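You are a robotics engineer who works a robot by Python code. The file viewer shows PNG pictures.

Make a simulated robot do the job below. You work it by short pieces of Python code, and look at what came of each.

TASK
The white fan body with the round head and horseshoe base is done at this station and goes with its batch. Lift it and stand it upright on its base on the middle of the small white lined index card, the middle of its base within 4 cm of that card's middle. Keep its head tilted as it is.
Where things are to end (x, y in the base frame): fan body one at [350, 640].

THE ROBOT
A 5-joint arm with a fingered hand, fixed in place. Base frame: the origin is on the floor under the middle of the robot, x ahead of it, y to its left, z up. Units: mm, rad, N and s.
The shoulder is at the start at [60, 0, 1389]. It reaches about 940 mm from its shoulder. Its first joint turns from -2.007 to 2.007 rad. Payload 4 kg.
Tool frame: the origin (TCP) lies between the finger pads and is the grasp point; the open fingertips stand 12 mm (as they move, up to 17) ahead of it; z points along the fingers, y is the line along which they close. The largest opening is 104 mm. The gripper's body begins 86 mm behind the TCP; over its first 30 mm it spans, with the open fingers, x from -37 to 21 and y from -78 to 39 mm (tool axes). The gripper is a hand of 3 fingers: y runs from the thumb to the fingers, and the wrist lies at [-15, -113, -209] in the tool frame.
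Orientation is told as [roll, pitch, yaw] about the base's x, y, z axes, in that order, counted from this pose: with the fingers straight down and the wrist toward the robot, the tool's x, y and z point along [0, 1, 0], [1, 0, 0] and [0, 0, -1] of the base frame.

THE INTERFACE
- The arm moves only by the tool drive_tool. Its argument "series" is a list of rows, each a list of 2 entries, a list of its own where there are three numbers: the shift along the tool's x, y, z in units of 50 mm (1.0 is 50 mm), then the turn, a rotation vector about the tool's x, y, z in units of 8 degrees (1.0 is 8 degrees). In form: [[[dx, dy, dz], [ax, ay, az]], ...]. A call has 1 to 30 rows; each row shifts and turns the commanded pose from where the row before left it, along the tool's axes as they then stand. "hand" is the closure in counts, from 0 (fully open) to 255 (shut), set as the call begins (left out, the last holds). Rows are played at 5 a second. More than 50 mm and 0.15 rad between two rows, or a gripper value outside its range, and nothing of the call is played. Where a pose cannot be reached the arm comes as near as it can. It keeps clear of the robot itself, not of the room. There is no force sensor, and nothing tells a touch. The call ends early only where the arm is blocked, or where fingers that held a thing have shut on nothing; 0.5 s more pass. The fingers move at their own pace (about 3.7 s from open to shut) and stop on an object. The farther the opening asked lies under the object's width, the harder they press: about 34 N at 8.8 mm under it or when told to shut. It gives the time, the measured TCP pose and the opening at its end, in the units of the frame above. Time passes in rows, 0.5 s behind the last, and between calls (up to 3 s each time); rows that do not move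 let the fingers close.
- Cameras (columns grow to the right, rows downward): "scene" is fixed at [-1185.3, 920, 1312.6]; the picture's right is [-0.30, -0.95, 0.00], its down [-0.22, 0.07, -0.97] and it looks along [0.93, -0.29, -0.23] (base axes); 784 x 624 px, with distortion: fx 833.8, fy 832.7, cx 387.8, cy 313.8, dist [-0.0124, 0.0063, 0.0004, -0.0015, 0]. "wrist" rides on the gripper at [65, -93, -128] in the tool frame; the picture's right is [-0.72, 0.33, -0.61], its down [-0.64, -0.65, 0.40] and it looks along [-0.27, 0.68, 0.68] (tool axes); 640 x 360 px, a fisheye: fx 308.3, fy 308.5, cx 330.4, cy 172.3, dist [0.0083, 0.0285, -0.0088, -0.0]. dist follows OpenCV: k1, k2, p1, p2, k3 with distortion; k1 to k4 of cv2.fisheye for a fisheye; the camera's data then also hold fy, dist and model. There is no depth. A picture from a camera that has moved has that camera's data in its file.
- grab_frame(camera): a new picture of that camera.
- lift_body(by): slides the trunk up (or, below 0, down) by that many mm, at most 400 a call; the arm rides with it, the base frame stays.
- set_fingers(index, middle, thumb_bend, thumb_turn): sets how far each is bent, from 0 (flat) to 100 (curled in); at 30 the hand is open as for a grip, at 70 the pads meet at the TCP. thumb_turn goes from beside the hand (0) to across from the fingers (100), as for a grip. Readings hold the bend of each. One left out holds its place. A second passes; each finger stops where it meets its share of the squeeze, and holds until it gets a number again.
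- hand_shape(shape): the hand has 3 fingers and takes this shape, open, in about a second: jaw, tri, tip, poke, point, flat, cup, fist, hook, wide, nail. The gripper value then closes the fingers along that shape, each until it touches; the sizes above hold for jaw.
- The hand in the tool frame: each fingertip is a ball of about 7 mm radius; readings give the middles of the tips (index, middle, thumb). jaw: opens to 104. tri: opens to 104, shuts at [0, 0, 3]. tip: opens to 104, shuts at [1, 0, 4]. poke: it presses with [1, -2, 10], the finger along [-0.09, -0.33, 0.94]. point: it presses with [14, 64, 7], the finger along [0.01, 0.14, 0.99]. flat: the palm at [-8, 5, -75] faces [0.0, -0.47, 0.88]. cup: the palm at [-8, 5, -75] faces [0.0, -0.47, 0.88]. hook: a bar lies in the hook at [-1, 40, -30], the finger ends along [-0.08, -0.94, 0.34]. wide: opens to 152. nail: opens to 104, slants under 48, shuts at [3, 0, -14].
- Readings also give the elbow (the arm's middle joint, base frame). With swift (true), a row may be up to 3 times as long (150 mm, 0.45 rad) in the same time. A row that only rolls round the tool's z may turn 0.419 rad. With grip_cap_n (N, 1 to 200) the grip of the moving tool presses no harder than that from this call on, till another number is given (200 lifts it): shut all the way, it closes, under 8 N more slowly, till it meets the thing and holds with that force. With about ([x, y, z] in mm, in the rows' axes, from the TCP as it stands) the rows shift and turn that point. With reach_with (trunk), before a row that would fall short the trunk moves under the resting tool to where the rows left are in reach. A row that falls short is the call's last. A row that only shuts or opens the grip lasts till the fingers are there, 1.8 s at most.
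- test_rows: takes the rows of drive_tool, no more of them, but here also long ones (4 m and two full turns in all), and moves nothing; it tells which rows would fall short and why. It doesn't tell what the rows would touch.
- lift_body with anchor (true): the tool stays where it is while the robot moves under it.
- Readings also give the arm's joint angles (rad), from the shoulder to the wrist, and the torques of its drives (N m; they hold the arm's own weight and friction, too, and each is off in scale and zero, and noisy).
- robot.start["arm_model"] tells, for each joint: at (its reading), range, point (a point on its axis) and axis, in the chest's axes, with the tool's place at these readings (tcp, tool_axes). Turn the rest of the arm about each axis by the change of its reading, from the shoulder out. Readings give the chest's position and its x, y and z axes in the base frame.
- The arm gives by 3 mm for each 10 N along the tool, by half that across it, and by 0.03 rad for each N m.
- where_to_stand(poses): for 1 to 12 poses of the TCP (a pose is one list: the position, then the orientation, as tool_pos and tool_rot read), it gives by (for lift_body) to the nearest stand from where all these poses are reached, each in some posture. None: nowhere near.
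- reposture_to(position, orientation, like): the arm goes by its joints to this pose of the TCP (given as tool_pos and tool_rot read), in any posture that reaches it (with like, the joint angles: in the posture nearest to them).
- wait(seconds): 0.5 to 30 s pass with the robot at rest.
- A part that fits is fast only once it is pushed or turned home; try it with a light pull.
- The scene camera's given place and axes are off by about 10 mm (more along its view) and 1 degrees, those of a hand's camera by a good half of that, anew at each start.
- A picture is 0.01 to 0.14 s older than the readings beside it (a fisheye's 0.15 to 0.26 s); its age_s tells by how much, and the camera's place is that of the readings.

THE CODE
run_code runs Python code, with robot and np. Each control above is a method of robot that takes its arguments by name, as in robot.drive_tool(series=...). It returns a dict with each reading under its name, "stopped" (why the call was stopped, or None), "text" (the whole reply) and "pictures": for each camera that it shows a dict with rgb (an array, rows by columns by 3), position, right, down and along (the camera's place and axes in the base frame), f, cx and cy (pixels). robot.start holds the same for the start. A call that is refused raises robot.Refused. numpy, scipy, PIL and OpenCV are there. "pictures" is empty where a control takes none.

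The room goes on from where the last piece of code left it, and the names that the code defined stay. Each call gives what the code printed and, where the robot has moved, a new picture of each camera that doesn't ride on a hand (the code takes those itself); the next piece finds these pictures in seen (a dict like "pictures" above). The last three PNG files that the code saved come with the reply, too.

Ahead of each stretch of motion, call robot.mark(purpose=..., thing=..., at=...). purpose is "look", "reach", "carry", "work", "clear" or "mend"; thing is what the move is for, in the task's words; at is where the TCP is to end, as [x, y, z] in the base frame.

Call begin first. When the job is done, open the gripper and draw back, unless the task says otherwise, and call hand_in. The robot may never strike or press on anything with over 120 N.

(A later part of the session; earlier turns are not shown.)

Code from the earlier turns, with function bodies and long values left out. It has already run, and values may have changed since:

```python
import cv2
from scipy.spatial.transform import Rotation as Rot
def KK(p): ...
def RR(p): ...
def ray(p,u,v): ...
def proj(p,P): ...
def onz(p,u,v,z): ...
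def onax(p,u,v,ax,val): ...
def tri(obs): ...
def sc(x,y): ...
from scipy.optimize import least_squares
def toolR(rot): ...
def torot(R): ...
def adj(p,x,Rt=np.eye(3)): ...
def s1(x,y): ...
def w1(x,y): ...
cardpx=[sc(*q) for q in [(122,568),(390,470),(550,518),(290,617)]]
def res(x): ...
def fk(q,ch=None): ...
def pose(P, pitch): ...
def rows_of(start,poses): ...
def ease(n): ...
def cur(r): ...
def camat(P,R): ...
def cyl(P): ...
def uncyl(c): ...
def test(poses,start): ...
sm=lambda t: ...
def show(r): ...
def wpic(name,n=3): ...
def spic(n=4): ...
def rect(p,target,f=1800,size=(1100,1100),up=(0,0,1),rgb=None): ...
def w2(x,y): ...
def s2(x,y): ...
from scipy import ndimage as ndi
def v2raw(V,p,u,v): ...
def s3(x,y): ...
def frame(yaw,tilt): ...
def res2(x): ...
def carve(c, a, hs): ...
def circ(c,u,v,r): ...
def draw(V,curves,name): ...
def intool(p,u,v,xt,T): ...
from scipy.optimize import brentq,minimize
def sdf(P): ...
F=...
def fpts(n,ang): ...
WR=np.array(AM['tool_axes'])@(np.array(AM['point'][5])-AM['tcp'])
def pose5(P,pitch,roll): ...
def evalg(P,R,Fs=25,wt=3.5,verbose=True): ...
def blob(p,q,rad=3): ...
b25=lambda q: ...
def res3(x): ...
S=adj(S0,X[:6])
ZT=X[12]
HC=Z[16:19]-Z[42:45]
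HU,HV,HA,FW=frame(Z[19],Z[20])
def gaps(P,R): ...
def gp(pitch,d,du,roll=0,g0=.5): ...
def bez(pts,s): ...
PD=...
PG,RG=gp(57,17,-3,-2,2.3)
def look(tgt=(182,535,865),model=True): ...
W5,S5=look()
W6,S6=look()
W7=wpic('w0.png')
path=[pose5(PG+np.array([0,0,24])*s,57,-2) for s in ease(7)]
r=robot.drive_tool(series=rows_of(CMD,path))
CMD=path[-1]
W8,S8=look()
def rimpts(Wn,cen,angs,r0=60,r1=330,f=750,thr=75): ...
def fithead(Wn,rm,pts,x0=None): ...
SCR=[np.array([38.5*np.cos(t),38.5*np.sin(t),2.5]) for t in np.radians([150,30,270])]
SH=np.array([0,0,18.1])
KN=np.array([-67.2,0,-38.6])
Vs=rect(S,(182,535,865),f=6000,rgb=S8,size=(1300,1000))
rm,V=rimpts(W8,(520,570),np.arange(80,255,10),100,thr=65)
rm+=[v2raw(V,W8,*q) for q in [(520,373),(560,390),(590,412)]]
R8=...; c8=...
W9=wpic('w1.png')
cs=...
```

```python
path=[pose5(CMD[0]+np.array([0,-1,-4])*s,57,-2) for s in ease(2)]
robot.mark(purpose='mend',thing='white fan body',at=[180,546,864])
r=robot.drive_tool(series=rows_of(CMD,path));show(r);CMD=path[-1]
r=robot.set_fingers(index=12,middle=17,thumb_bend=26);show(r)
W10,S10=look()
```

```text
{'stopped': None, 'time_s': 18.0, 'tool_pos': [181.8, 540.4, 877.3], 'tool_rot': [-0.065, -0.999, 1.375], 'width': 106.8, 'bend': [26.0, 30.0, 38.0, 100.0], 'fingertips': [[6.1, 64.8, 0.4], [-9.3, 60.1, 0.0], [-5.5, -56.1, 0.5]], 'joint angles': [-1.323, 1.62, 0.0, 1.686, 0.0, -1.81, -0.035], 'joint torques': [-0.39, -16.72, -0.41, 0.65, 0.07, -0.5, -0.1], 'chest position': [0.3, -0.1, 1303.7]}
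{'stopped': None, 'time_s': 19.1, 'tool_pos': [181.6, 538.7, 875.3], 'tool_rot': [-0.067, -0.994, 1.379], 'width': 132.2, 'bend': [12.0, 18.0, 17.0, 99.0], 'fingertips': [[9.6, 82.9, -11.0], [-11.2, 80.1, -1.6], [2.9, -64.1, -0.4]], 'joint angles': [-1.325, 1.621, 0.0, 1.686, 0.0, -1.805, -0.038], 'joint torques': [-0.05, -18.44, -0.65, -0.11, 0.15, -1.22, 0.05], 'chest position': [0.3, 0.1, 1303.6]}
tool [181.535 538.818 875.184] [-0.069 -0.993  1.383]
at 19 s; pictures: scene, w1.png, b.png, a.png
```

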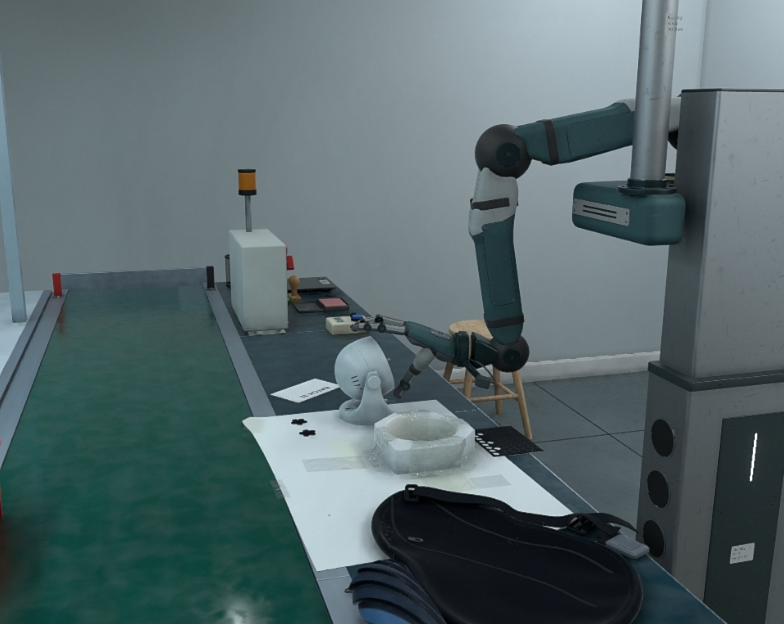

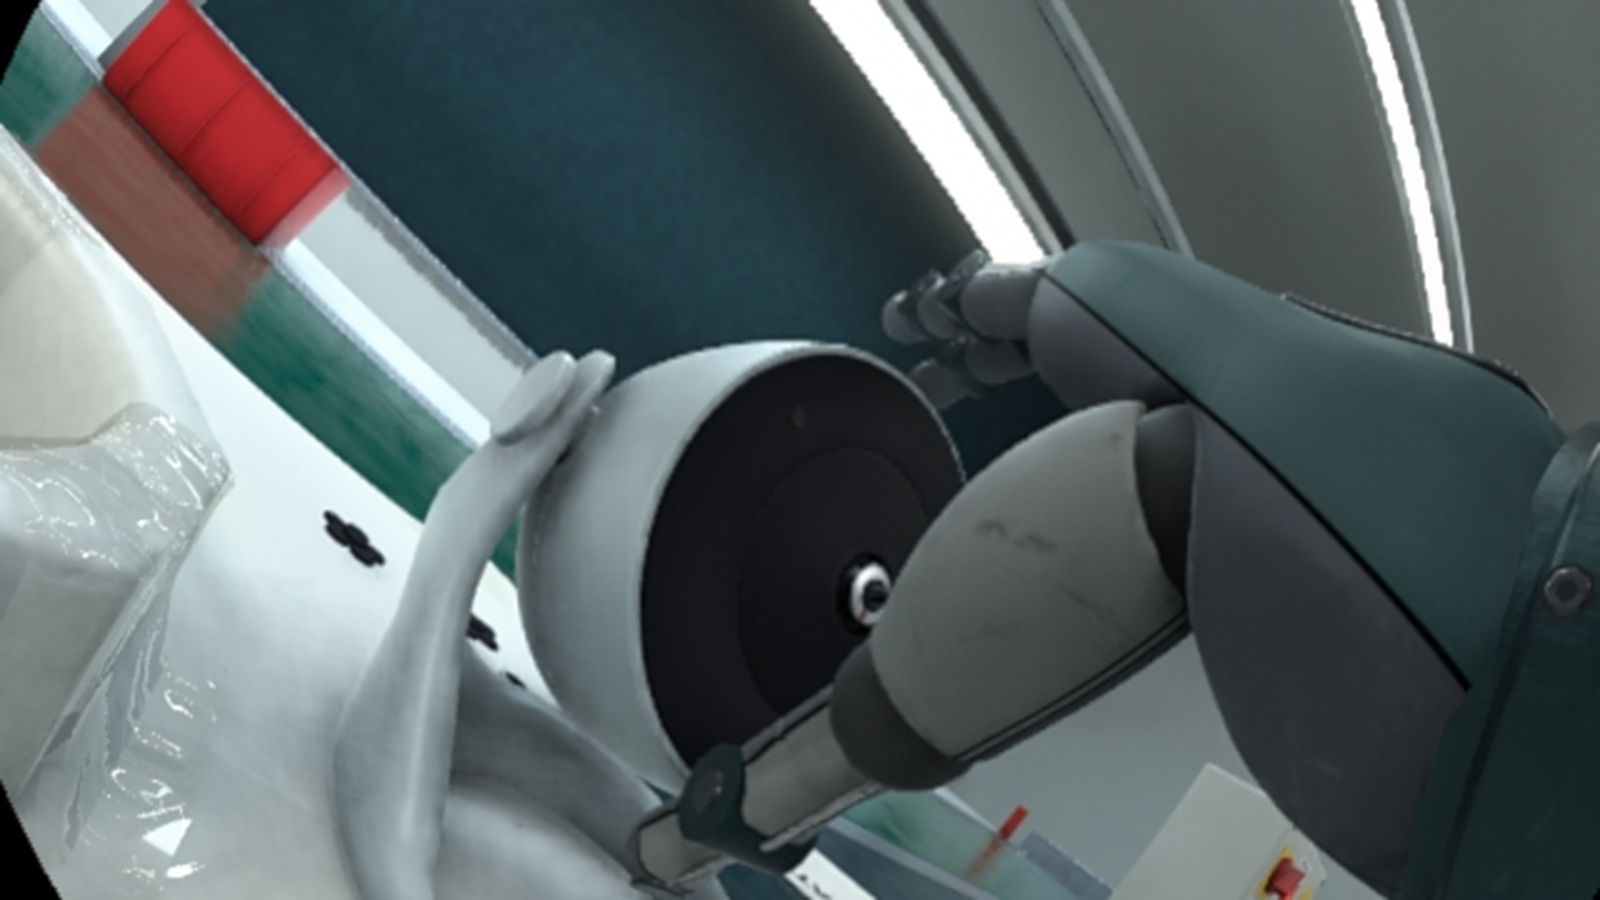

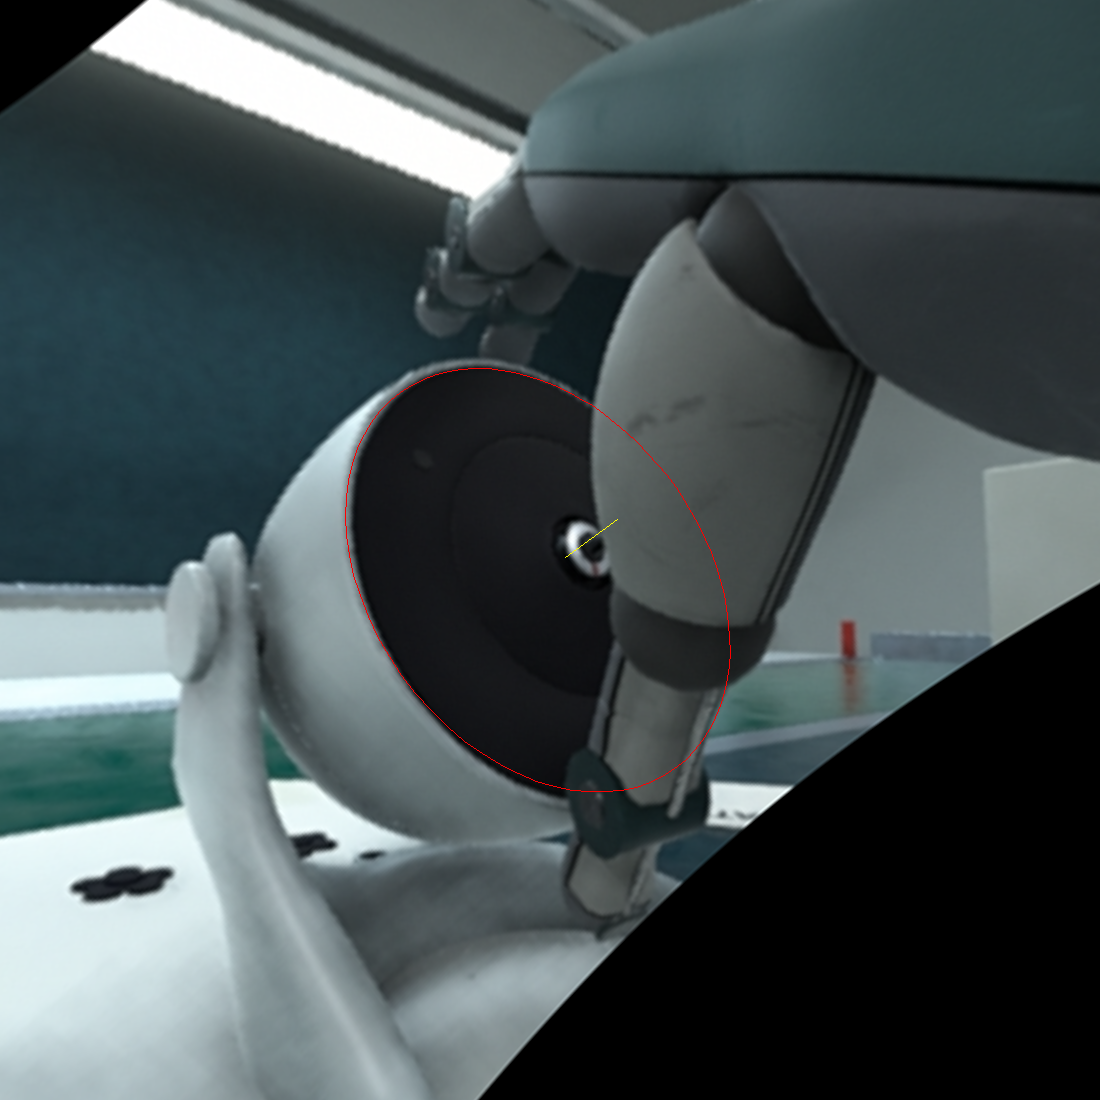

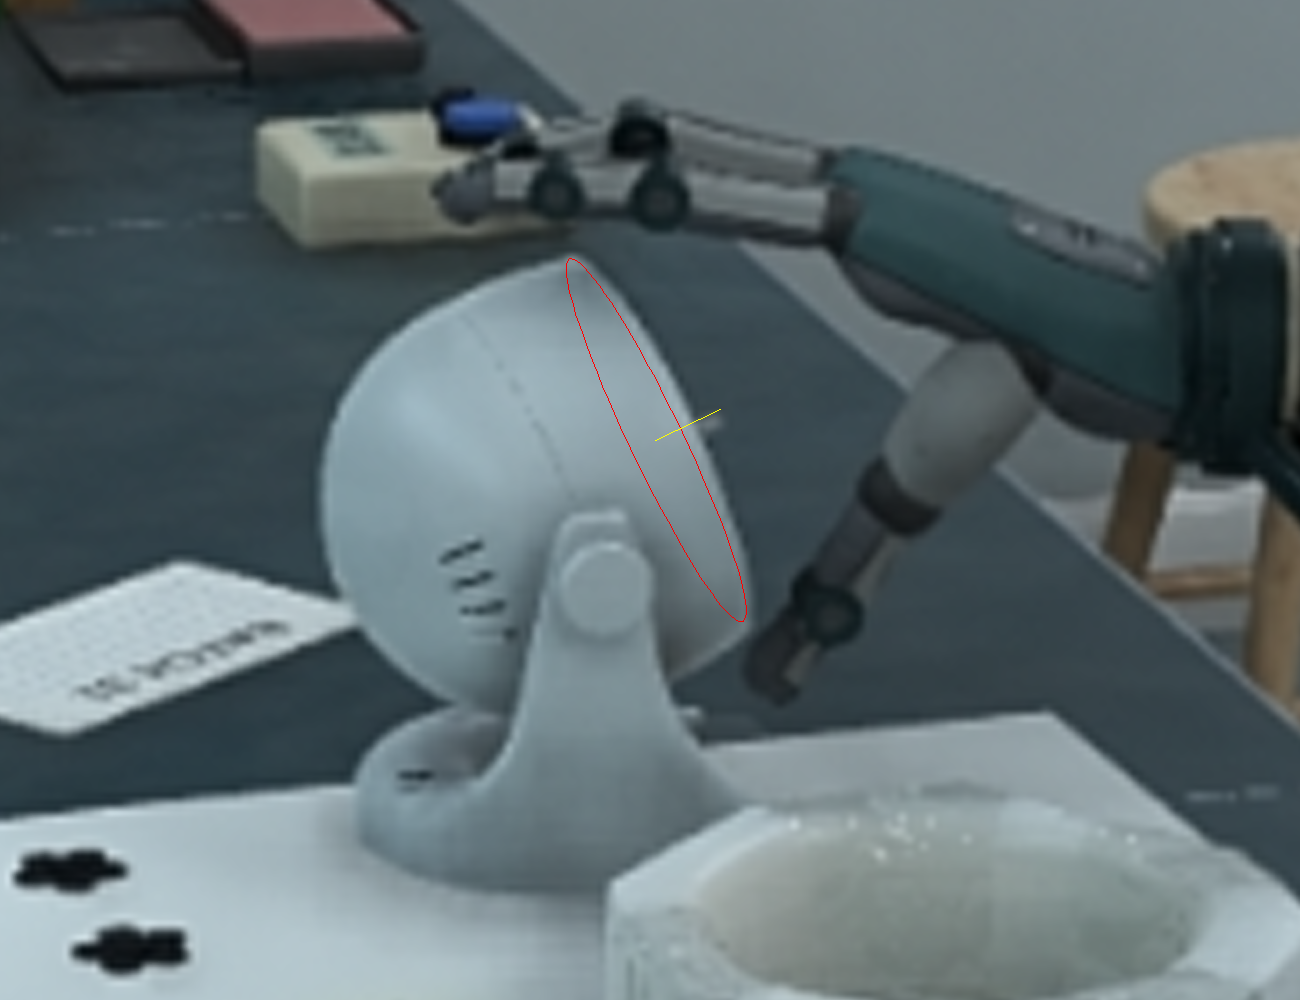

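```python
HC0,HU0,HV0,HA0=HC.copy(),HU.copy(),HV.copy(),HA.copy()
rm,V=rimpts(W10,(535,570),np.arange(90,255,10),100,thr=65)
Vs=rect(S,(182,535,865),f=6000,rgb=S10,size=(1300,1000))
c10,R10=fithead(W10,rm,[(W10,SCR[0],blob(W10,b25((798,416))),.7),(W10,KN,v2raw(V,W10,184,622),1.5),(S,KN,v2raw(Vs,S,606,591),.5),(S,SH,v2raw(Vs,S,722,422),.5)])
rm5,V5=rimpts(W5,(530,480),np.arange(90,255,10),100,thr=65)
c5,R5=fithead(W5,rm5,[(W5,SCR[0],blob(W5,b25((861,343))),.7),(W5,KN,v2raw(V5,W5,199,526),1.5),(S,KN,v2raw(Vs,S,589,588),.5),(S,SH,v2raw(Vs,S,720,409),.5)])
T=W10['tool']
for n,q,xt in [('ix dip',(556,194),17),('ix pip',(661,203),17),('md dip',(518,150),-3),('md pip',(640,135),-2),('th ip',(834,617),11),('th mcp',(900,500),5)]:
    print(n,intool(Vs,*q,xt,T))
T=W8['tool']
for n,q,xt in [('ix dip',(553,245),16),('ix pip',(655,232),16),('md dip',(532,190),-3),('md pip',(635,137),-2),('th ip',(828,602),9),('th mcp',(903,492),4)]:
    print(n,intool(Vs,*q,xt,T))
```

```text
c [184.529 532.476 878.166] tilt 18.8 yaw 3.7 roll 0.3 res [ 0.2  0.1 -0.2 -0.3 -0.1 -0.1 -0.3  0.   0.   0.1  0.  -0.  -0.  -0.1 -0.   0.3 -0.   0.   0.2  0.   0.1  0.3 -0.3 -0.1 -1.5]
c [184.117 533.192 878.019] tilt 21.9 yaw -0.2 roll -0.1 res [ 0.1  0.2  0.1  0.2  0.  -0.   0.2 -0.1  0.1 -0.2 -0.2 -0.2 -0.4 -0.6 -0.6 -0.5  0.2  1.8  2.6 -0.2 -0.3 -0.8  2.2 -0.2  1.9]
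ix dip [ 17.     73.6   -24.297]
ix pip [ 17.     57.673 -44.218]
md dip [ -3.     82.891 -19.685]
md pip [ -2.     69.874 -46.763]
th ip [ 11.    -58.103 -20.781]
th mcp [  5.    -43.074 -50.206]
ix dip [ 16.     59.634 -16.794]
ix pip [ 16.     48.766 -39.246]
md dip [ -3.     69.184 -17.234]
md pip [ -2.     66.874 -45.794]
th ip [  9.    -57.941 -21.946]
th mcp [  4.    -45.307 -52.384]
at 19 s; pictures: none, as the robot has not moved
```

```python
HC=c10+[0,0,.3];HU,HV,HA,FW=frame(np.radians(3.7),np.radians(19.3))
F['ix']=([(10,29,-78.5),(9,57.7,-44.2),(9,73.6,-24.3),(9,82.5,-11)],[9,8.3,7.5,7],-1)
F['md']=([(-13,33,-78),(-12,69,-46.5),(-11.5,80,-19),(-11.3,78,-1.5)],[9,8.3,7.5,7],-1)
F['th']=([(0,-22,-98),(1,-42.5,-50.2),(2,-56.5,-20),(2.9,-64.5,-.4)],[13,9.5,8.5,7.5],1)
def gp2(pitch,d,du,roll,g0):
    f=lambda dv:pose5(HC-d*HA+du*HU+dv*HV,pitch,roll)
    return f(brentq(lambda dv:gaps(*f(dv))['th']-g0,-35,5))
for pitch in (58,61,64):
  for d in (15,19):
    for du in (-6,-3):
        P,R=gp2(pitch,d,du,-2,2.5);print(pitch,d,du,P.round(1),list(gaps(P,R).values()),'wz %.0f'%(P+R@WR)[2],'cam',(P+R@[65,-93,-128]).round(),end='');evalg(P,R,15,2.5)
```

```text
58 15 -6 [177.6 546.  872.8] [2.5, 12.28, 14.73] wz 888 cam [ 77. 408. 860.]  mu 0.41 th uvh [-16. -49.   0.] back 10 tipy -62 | ix uvh [-13.  51.  -5.] back 29 tipy 65 | md uvh [ 13.  52. -29.] back 0 tipy 64 | thz 820 shaft [-16.  -5. -30.]
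58 15 -3 [180.7 545.9 871.9] [2.5, 10.8, 14.46] wz 887 cam [ 80. 408. 859.]  mu 0.39 th uvh [-14. -50.  -0.] back 10 tipy -62 | ix uvh [-10.  52.  -5.] back 29 tipy 67 | md uvh [ 16.  52. -29.] back 0 tipy 64 | thz 819 shaft [-13.  -5. -31.]
58 19 -6 [177.5 548.8 868.7] [2.5, 8.11, 12.06] wz 884 cam [ 77. 411. 855.]  mu 0.39 th uvh [-17. -49.  -0.] back 15 tipy -62 | ix uvh [-14.  51.  -5.] back 33 tipy 70 | md uvh [ 13.  52. -33.] back 0 tipy 66 | thz 816 shaft [-17.  -3. -35.]
58 19 -3 [180.5 548.6 867.8] [2.5, 6.54, 11.78] wz 883 cam [ 80. 411. 855.]  mu 0.45 th uvh [-14. -49.   0.] back 16 tipy -62 | ix uvh [-13.  50.  -0.] back 38 tipy 73 | md uvh [ 16.  51. -33.] back 0 tipy 67 | thz 815 shaft [-14.  -3. -36.]
61 15 -6 [177.7 545.6 871.9] [2.5, 11.9, 14.38] wz 875 cam [ 78. 409. 850.]  mu 0.44 th uvh [-16. -49.   0.] back 13 tipy -62 | ix uvh [-14.  50.  -2.] back 30 tipy 66 | md uvh [ 12.  53. -26.] back 0 tipy 64 | thz 817 shaft [-16.  -3. -31.]
61 15 -3 [180.7 545.5 871. ] [2.5, 10.46, 14.1] wz 874 cam [ 80. 409. 849.]  mu 0.42 th uvh [-14. -50.  -0.] back 13 tipy -62 | ix uvh [-12.  50.  -0.] back 31 tipy 68 | md uvh [ 15.  52. -26.] back 0 tipy 64 | thz 817 shaft [-13.  -2. -32.]
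61 19 -6 [177.5 548.6 868.1] [2.5, 7.89, 11.75] wz 871 cam [ 78. 411. 847.]  mu 0.36 th uvh [-17. -49.  -0.] back 18 tipy -62 | ix uvh [-15.  49.   0.] back 35 tipy 71 | md uvh [ 12.  53. -30.] back 0 tipy 67 | thz 814 shaft [-17.  -1. -35.]
61 19 -3 [180.5 548.4 867.2] [2.5, 6.37, 11.45] wz 870 cam [ 80. 412. 846.]  mu 0.41 th uvh [-14. -49.   0.] back 18 tipy -62 | ix uvh [-13.  50.   0.] back 35 tipy 74 | md uvh [ 15.  52. -29.] back 0 tipy 67 | thz 813 shaft [-14.  -0. -36.]
64 15 -6 [177.7 545.4 871.1] [2.5, 11.89, 14.08] wz 861 cam [ 78. 410. 841.]  mu 0.41 th uvh [-16. -49.   0.] back 16 tipy -62 | ix uvh [-15.  49.  -0.] back 29 tipy 67 | md uvh [ 11.  53. -23.] back 0 tipy 64 | thz 815 shaft [-16.  -1. -31.]
64 15 -3 [180.7 545.3 870.3] [2.5, 10.5, 13.77] wz 861 cam [ 80. 410. 841.]  mu 0.38 th uvh [-13. -50.   0.] back 16 tipy -62 | ix uvh [-12.  50.  -0.] back 28 tipy 69 | md uvh [ 14.  52. -23.] back 0 tipy 65 | thz 814 shaft [-13.   0. -32.]
64 19 -6 [177.5 548.4 867.7] [2.5, 8.02, 11.71] wz 858 cam [ 78. 412. 838.]  mu 0.37 th uvh [-16. -49.  -0.] back 20 tipy -62 | ix uvh [-16.  49.   0.] back 32 tipy 72 | md uvh [ 11.  53. -26.] back 0 tipy 67 | thz 812 shaft [-17.   1. -35.]
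64 19 -3 [180.5 548.3 866.8] [2.5, 6.53, 11.38] wz 857 cam [ 80. 413. 837.]  mu 0.38 th uvh [-14. -50.  -0.] back 21 tipy -62 | ix uvh [-13.  50.   0.] back 31 tipy 74 | md uvh [ 14.  52. -26.] back 0 tipy 67 | thz 811 shaft [-14.   2. -36.]
at 19 s; pictures: none, as the robot has not moved
```

```python
PG,RG=gp2(61,20,-3,-2,2.2);print(PG,gaps(PG,RG))
ctrl=[CMD[0],CMD[0]+[0,2,-7],PG]
path=[pose5(bez(ctrl,s),57+4*s,-2) for s in ease(5)]
print([gaps(*p) for p in path]);tt=test(path,CMD);print(tt)
if tt.startswith('every'):
    robot.mark(purpose='mend',thing='white fan body',at=PG.round().tolist())
    r=robot.drive_tool(series=rows_of(CMD,path));show(r);CMD=path[-1]
    r=robot.set_fingers(index=22,middle=30,thumb_bend=60);show(r)
    W11,S11=look()
```

```text
[180.436 549.283 866.602] {'th': 2.2, 'ix': 5.67, 'md': 11.21}
[{'th': 5.64, 'ix': 12.77, 'md': 14.79}, {'th': 5.61, 'ix': 10.04, 'md': 12.82}, {'th': 4.64, 'ix': 7.56, 'md': 11.41}, {'th': 3.07, 'ix': 6.12, 'md': 11.07}, {'th': 2.2, 'ix': 5.67, 'md': 11.21}]
every row is in reach
{'stopped': None, 'time_s': 20.6, 'tool_pos': [179.5, 549.4, 866.1], 'tool_rot': [-0.079, -1.065, 1.395], 'width': 132.3, 'bend': [12.0, 17.0, 17.0, 99.0], 'fingertips': [[9.6, 82.9, -11.0], [-11.2, 80.5, -1.8], [2.9, -64.1, -0.4]], 'joint angles': [-1.33, 1.695, 0.0, 1.576, 0.0, -1.843, -0.038], 'joint torques': [-0.42, -18.15, -0.54, -0.73, 0.09, -1.12, 0.04], 'chest position': [0.3, 0.1, 1303.6]}
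{'stopped': None, 'time_s': 21.9, 'tool_pos': [179.2, 548.9, 865.8], 'tool_rot': [-0.083, -1.066, 1.399], 'width': 108.3, 'bend': [23.0, 26.0, 33.0, 98.0], 'fingertips': [[6.1, 68.9, -1.9], [-12.6, 64.7, 2.7], [-0.6, -53.5, 3.3]], 'joint angles': [-1.332, 1.695, 0.0, 1.574, 0.0, -1.841, -0.04], 'joint torques': [0.82, -18.66, -0.79, -0.67, 0.09, -1.45, -0.08], 'chest position': [0.1, 0.2, 1303.6]}
tool [180.381 549.59  866.454] [-0.084 -1.066  1.403]
at 22 s; pictures: scene, w1.png, b.png, a.png
```

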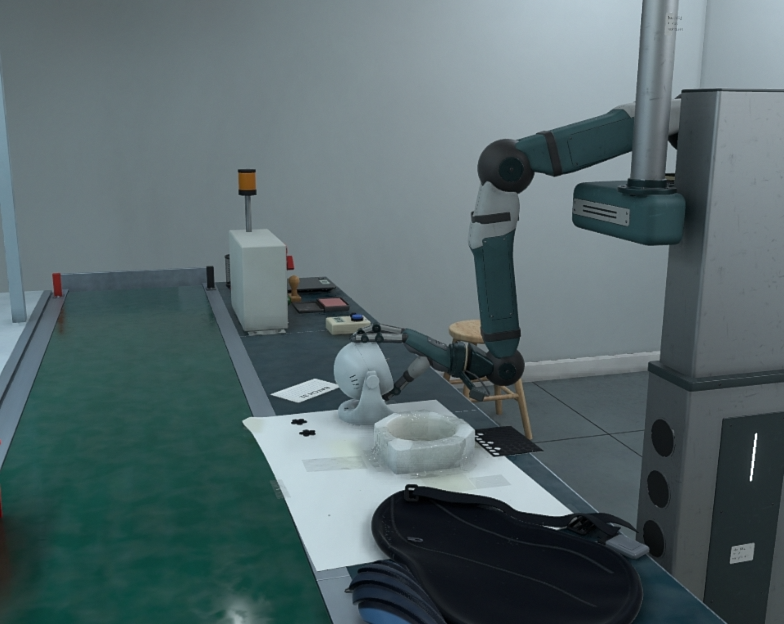

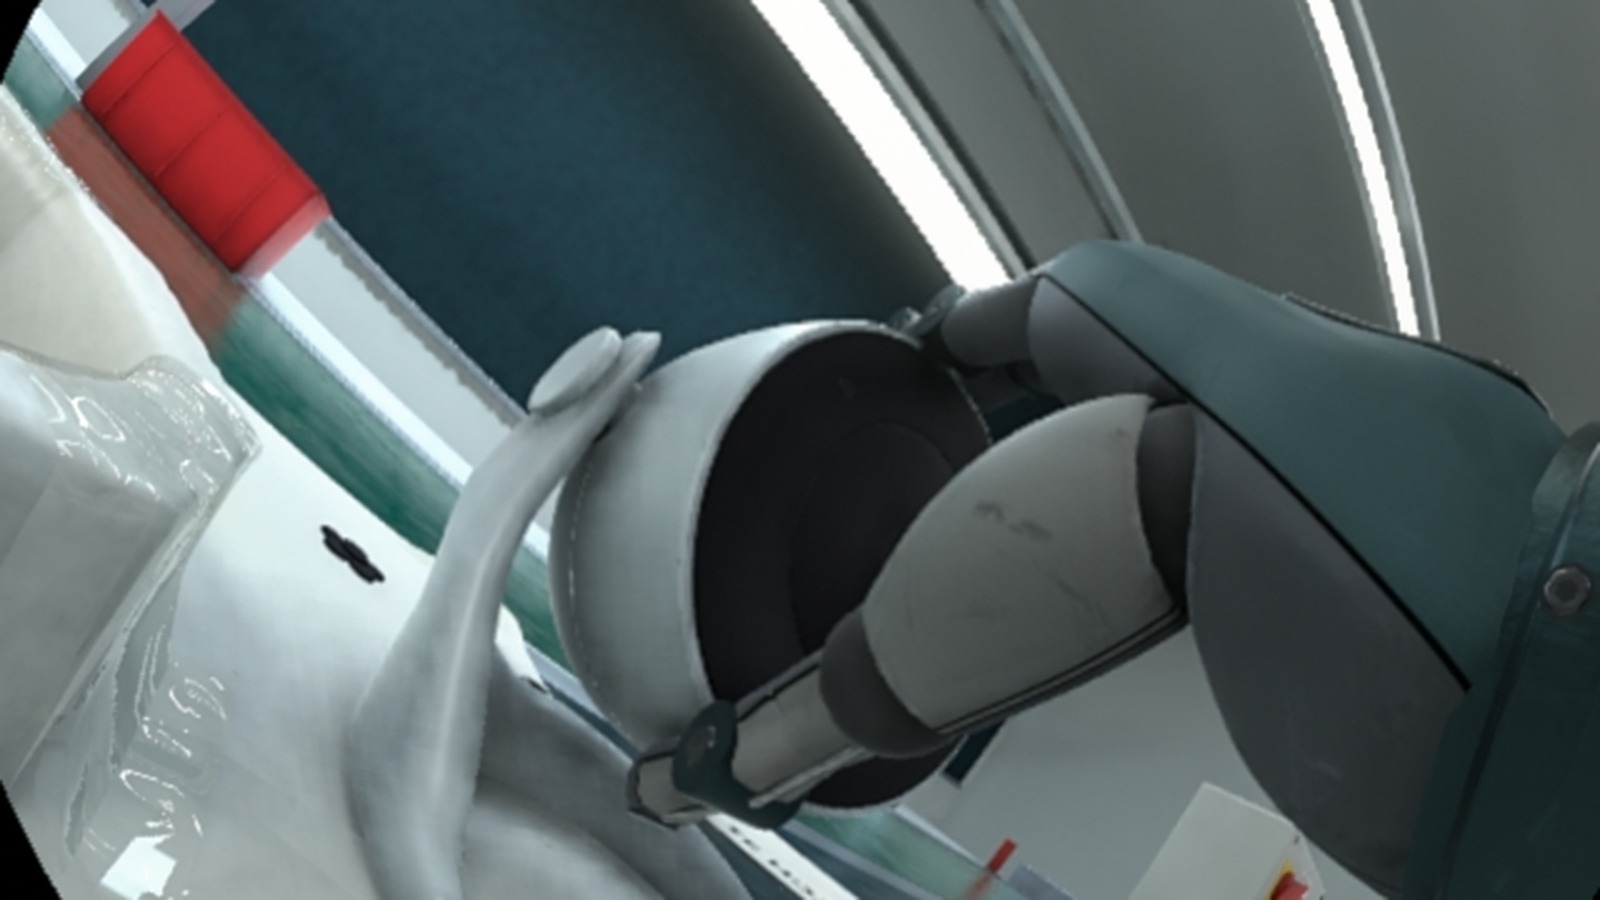

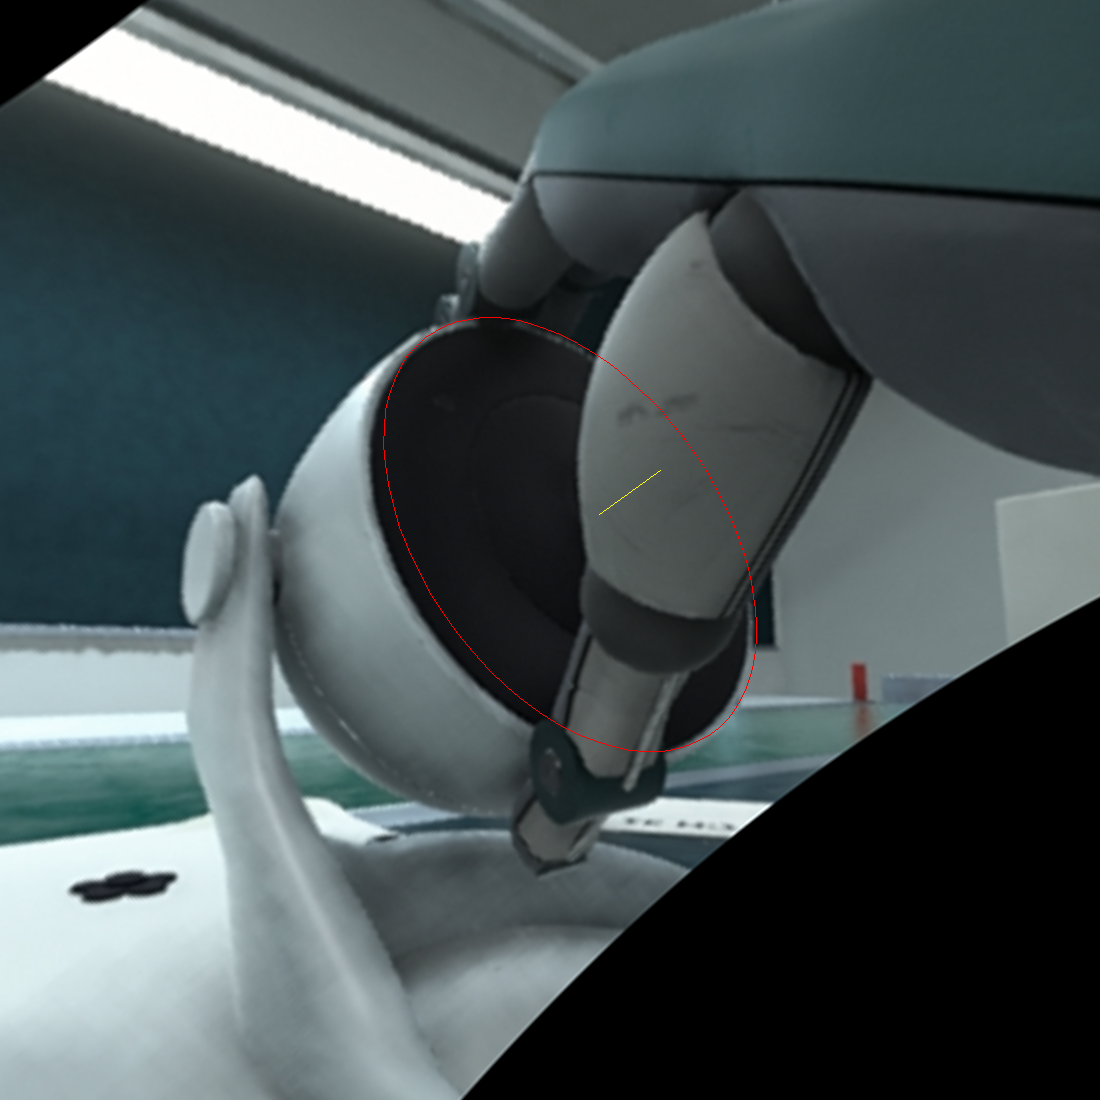

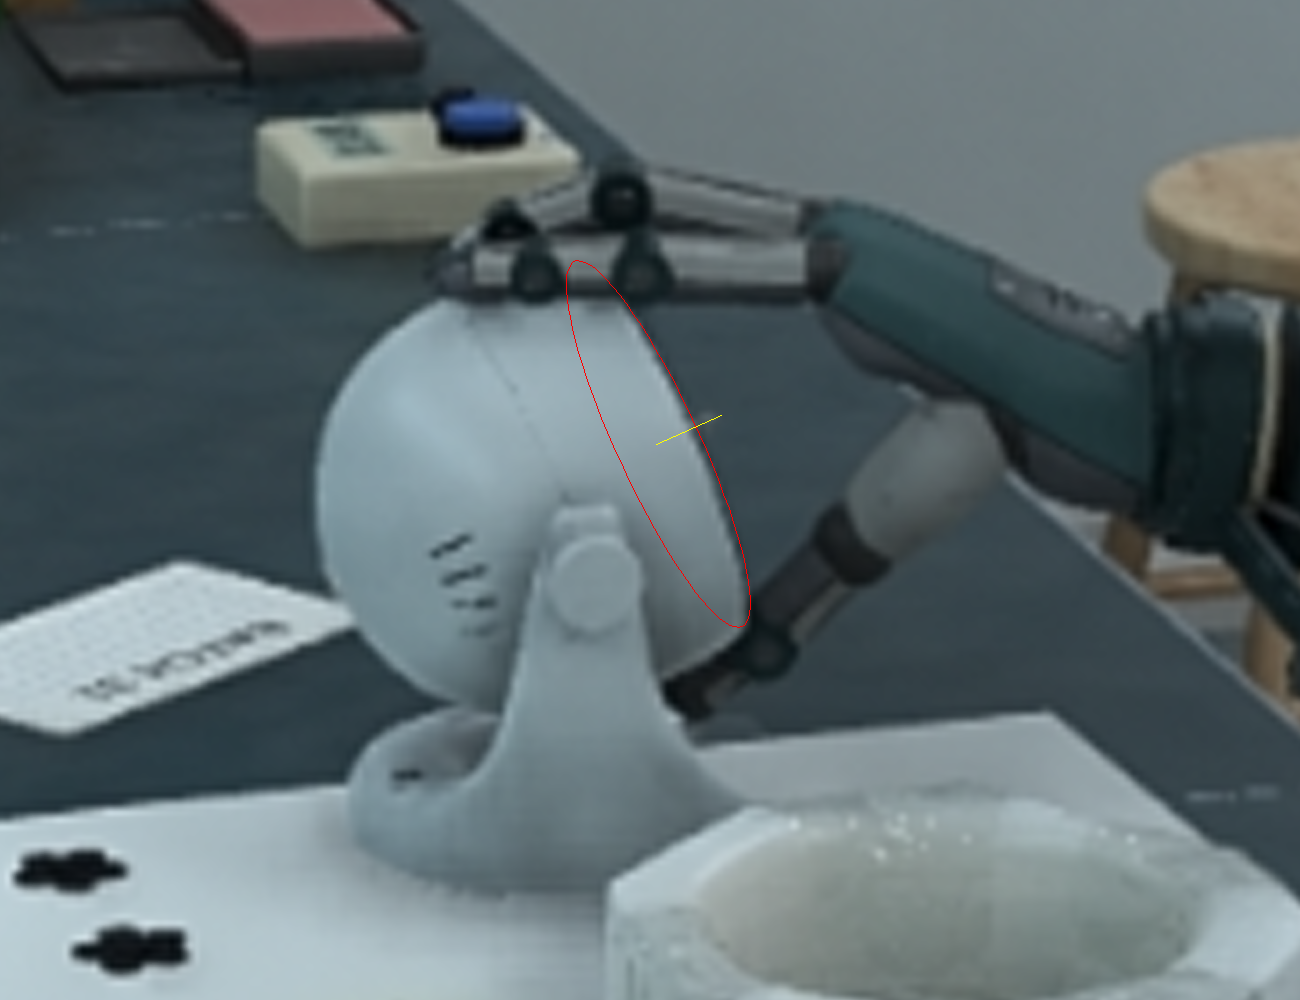

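```python
robot.mark(purpose='carry',thing='white fan body',at=[345,634,866])
r=robot.set_fingers(index=26);show(r)
ctrl=[PG,PG+14*RG[:,1],PG+np.r_[14*RG[:2,1],26]]
path=[pose5(bez(ctrl,s),61,-2) for s in ease(7)]
r=robot.drive_tool(series=rows_of(CMD,path));show(r);CMD=path[-1]
W12,S12=look(model=False)
```

```text
{'stopped': None, 'time_s': 22.7, 'tool_pos': [179.5, 548.8, 865.6], 'tool_rot': [-0.074, -1.061, 1.392], 'width': 109.2, 'bend': [24.0, 26.0, 33.0, 99.0], 'fingertips': [[6.9, 68.2, -2.0], [-11.7, 66.3, 2.9], [-0.4, -55.5, 2.9]], 'joint angles': [-1.332, 1.695, 0.0, 1.576, 0.0, -1.84, -0.037], 'joint torques': [0.16, -19.22, -0.13, -1.06, 0.11, -1.52, 0.03], 'chest position': [0.3, 0.2, 1303.6]}
{'stopped': None, 'time_s': 24.4, 'tool_pos': [180.5, 555.1, 892.7], 'tool_rot': [-0.079, -1.063, 1.397], 'width': 109.2, 'bend': [24.0, 26.0, 33.0, 99.0], 'fingertips': [[7.7, 68.5, -1.2], [-11.7, 66.3, 2.9], [-2.1, -56.3, 2.1]], 'joint angles': [-1.333, 1.614, 0.0, 1.653, 0.0, -1.836, -0.038], 'joint torques': [-0.12, -20.37, -0.27, -1.08, 0.08, -1.97, 0.15], 'chest position': [0.4, 0.4, 1303.6]}
tool [182.08  554.769 892.813] [-0.082 -1.065  1.401]
at 25 s; pictures: scene, w1.png, b.png, a.png
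```

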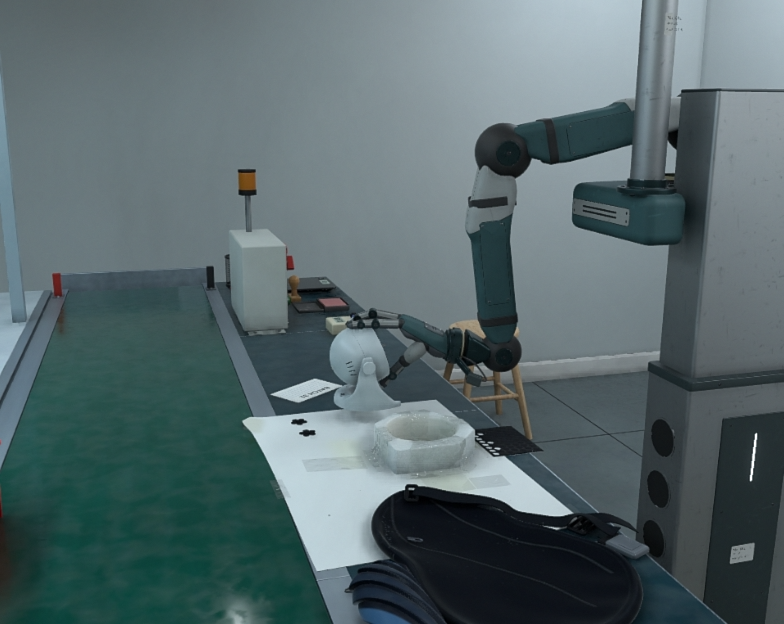

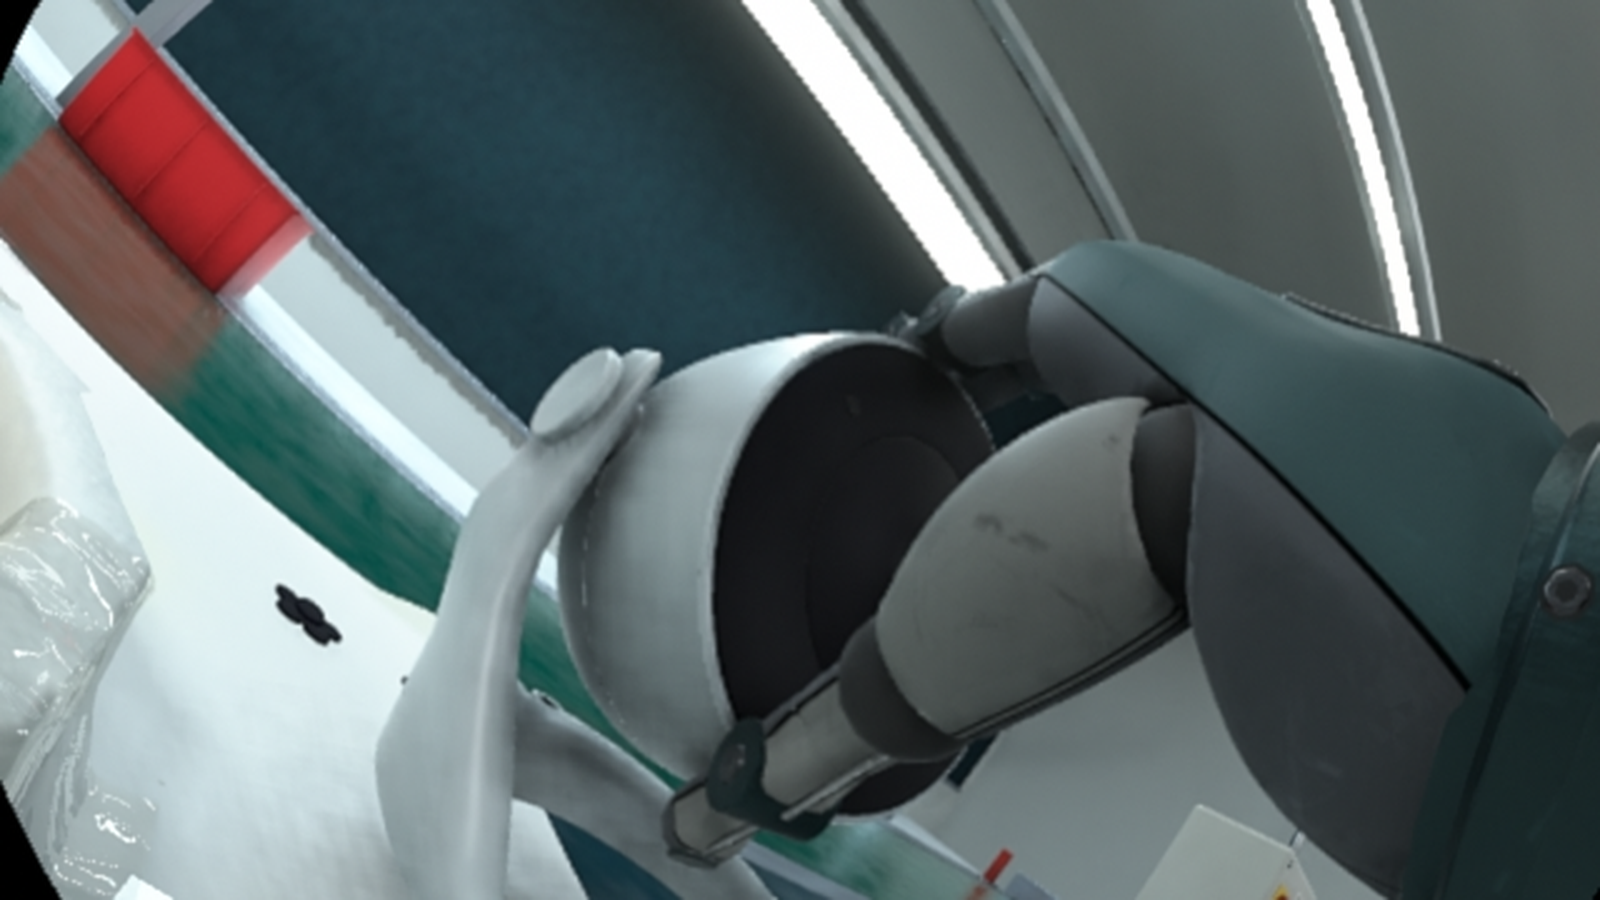

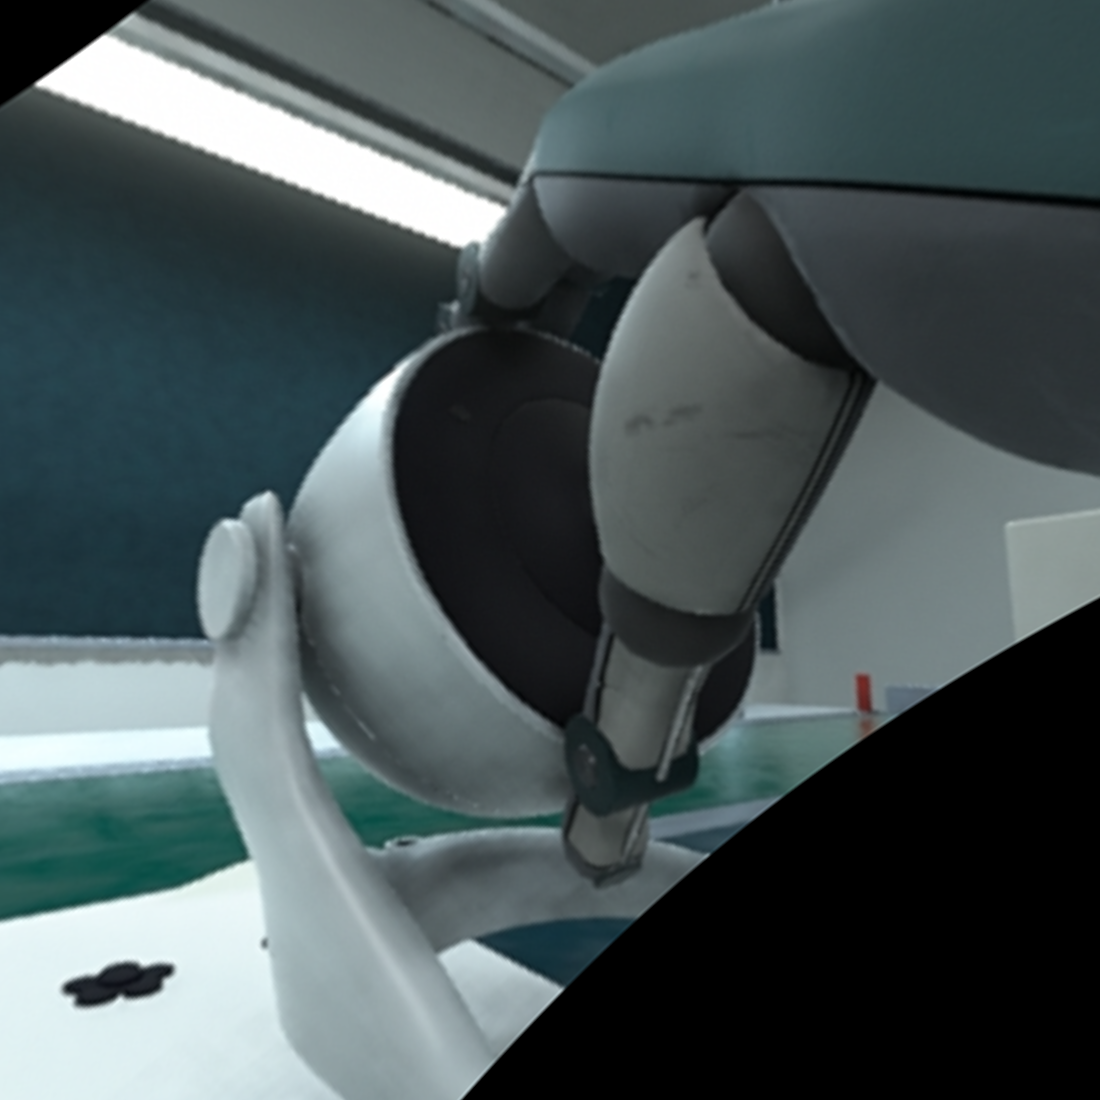

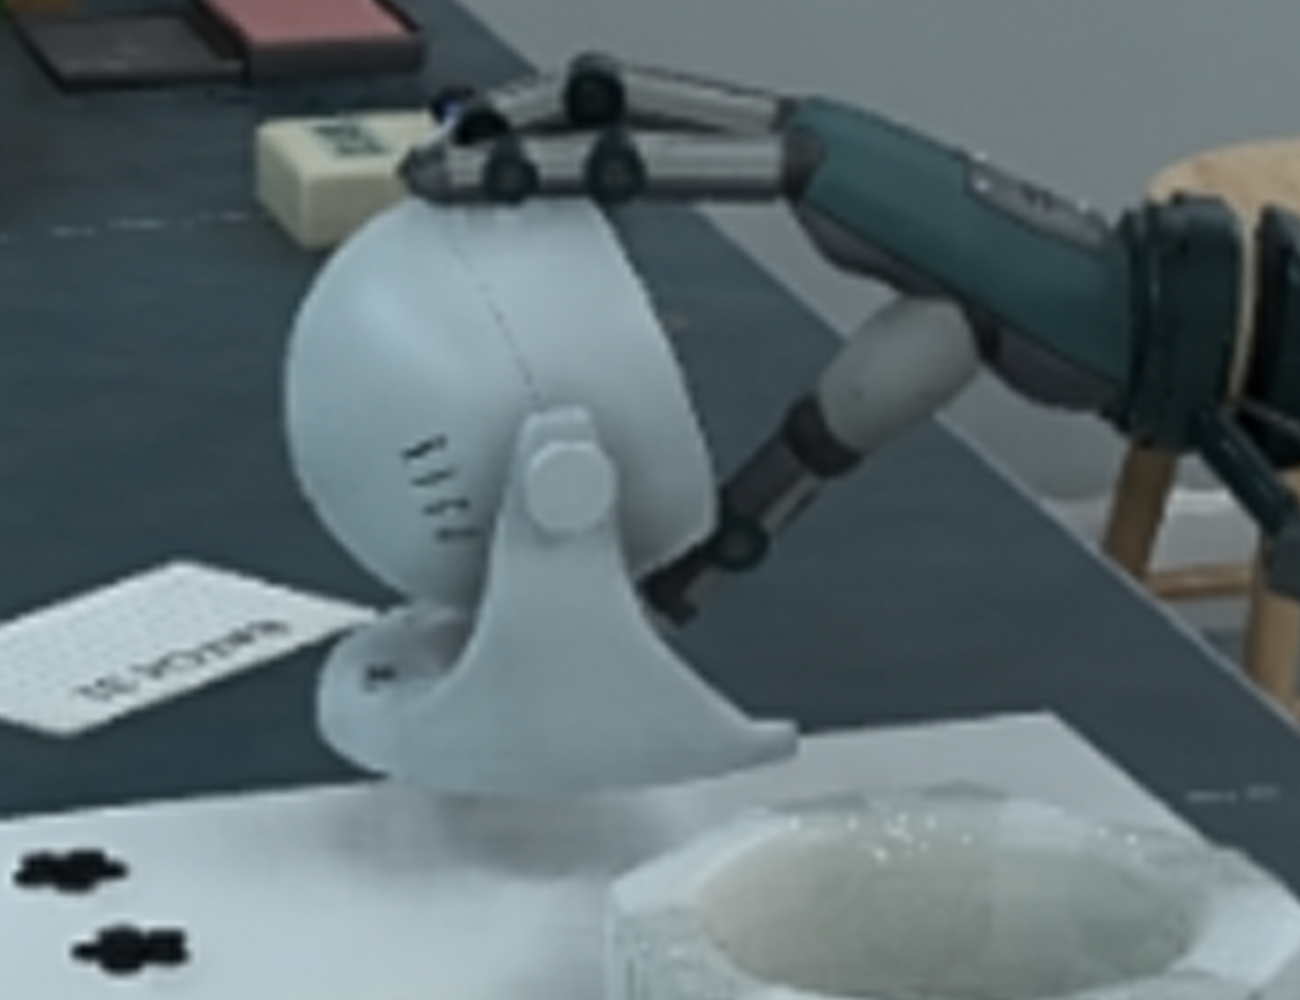

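```python
W13=wpic('w1.png')
def flow(Wa,Wb,pts):
    ga=cv2.cvtColor(Wa['rgb'],cv2.COLOR_RGB2GRAY);gb=cv2.cvtColor(Wb['rgb'],cv2.COLOR_RGB2GRAY);p=np.array([b25(q) for q in pts],np.float32)
    return (cv2.calcOpticalFlowPyrLK(ga,gb,p,None,winSize=(15,15),maxLevel=1)[0]-p).round(2).tolist()
FP=[(580,395),(640,400),(850,345),(735,760),(880,810)]
print(flow(W12,W13,FP))
rm,V=rimpts(W12,(560,500),np.arange(95,250,10),60,thr=60)
rm+=[v2raw(V,W12,*q) for q in [(752,660),(743,700),(722,730),(575,347)]]
Vs=rect(S,(182,535,865),f=6000,rgb=S12,size=(1300,1000))
c12,R12=fithead(W12,rm,[(W12,SCR[0],blob(W12,b25((853,404))),.7),(W12,KN,v2raw(V,W12,221,580),1.5),(S,KN,v2raw(Vs,S,572,488),.5),(S,SH,v2raw(Vs,S,689,318),.7)],np.r_[HC+[0,8,25],0,0,.05])
for t in r['fingertips']:
    e=R12.T@(W12['tool'][0]+W12['tool'][1]@t-c12);print(e,np.hypot(*e[:2]))
piv0=HC0-38.6*HA0;print('pivot0',piv0,'pivot',c12-38.6*R12[:,2])
# base pitch from the near toe and the upright's top, in the planes through them
def inplane(cam,q,P,n): d=ray(cam,*q);return cam['position']+d*((P-cam['position'])@n)/(d@n)
pv=c12-38.6*R12[:,2];toe=inplane(Vs,(797,742),pv-44.6*R12[:,0],R12[:,0])-(pv-44.6*R12[:,0]);print(toe,np.linalg.norm(toe),np.degrees(np.arctan2(np.hypot(*toe[:2]),-toe[2])),np.degrees(np.arctan2(66.8,piv0[2]-ZT-3)),np.hypot(66.8,piv0[2]-ZT-3))
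C=[onz(S,*q,ZT) for q in cardpx];print(np.mean(C,0))
print('rail',[onz(S,*sc(*q),ZT) for q in [(160,690),(0,350)]])
```

```text
[[0.07999999821186066, 0.05999999865889549], [-0.0, 0.03999999910593033], [0.07000000029802322, -0.009999999776482582], [0.019999999552965164, 0.009999999776482582], [-0.03999999910593033, -0.009999999776482582]]
c [189.075 539.88  903.862] tilt 18.4 yaw 3.9 roll 2.1 res [-0.2 -0.2 -0.6 -0.6 -0.1  0.   0.4  0.1  0.2  0.3  0.1  0.3  0.  -0.4 -0.6 12.  -0.9  0.7  0.7 -0.   1.1 -0.4 -0.4  0.  -0.1  0.9 -0.1 -0.4]
[ -4.01   62.267 -30.858] 62.39588372014288
[ 15.242  57.496 -28.711] 59.48239609534003
[-12.054 -60.894  -9.637] 62.07573686073519
pivot0 [185.244 568.512 865.008] pivot [187.054 576.448 891.666]
[  7.537 -67.344 -80.899] 105.5304977406663 39.95067083056392 39.23730005896456 105.60702735434941
[351.847 637.023 780.212]
rail [array([230.699, 715.695, 780.212]), array([600.812, 716.691, 780.212])]
at 25 s; pictures: w1.png
```

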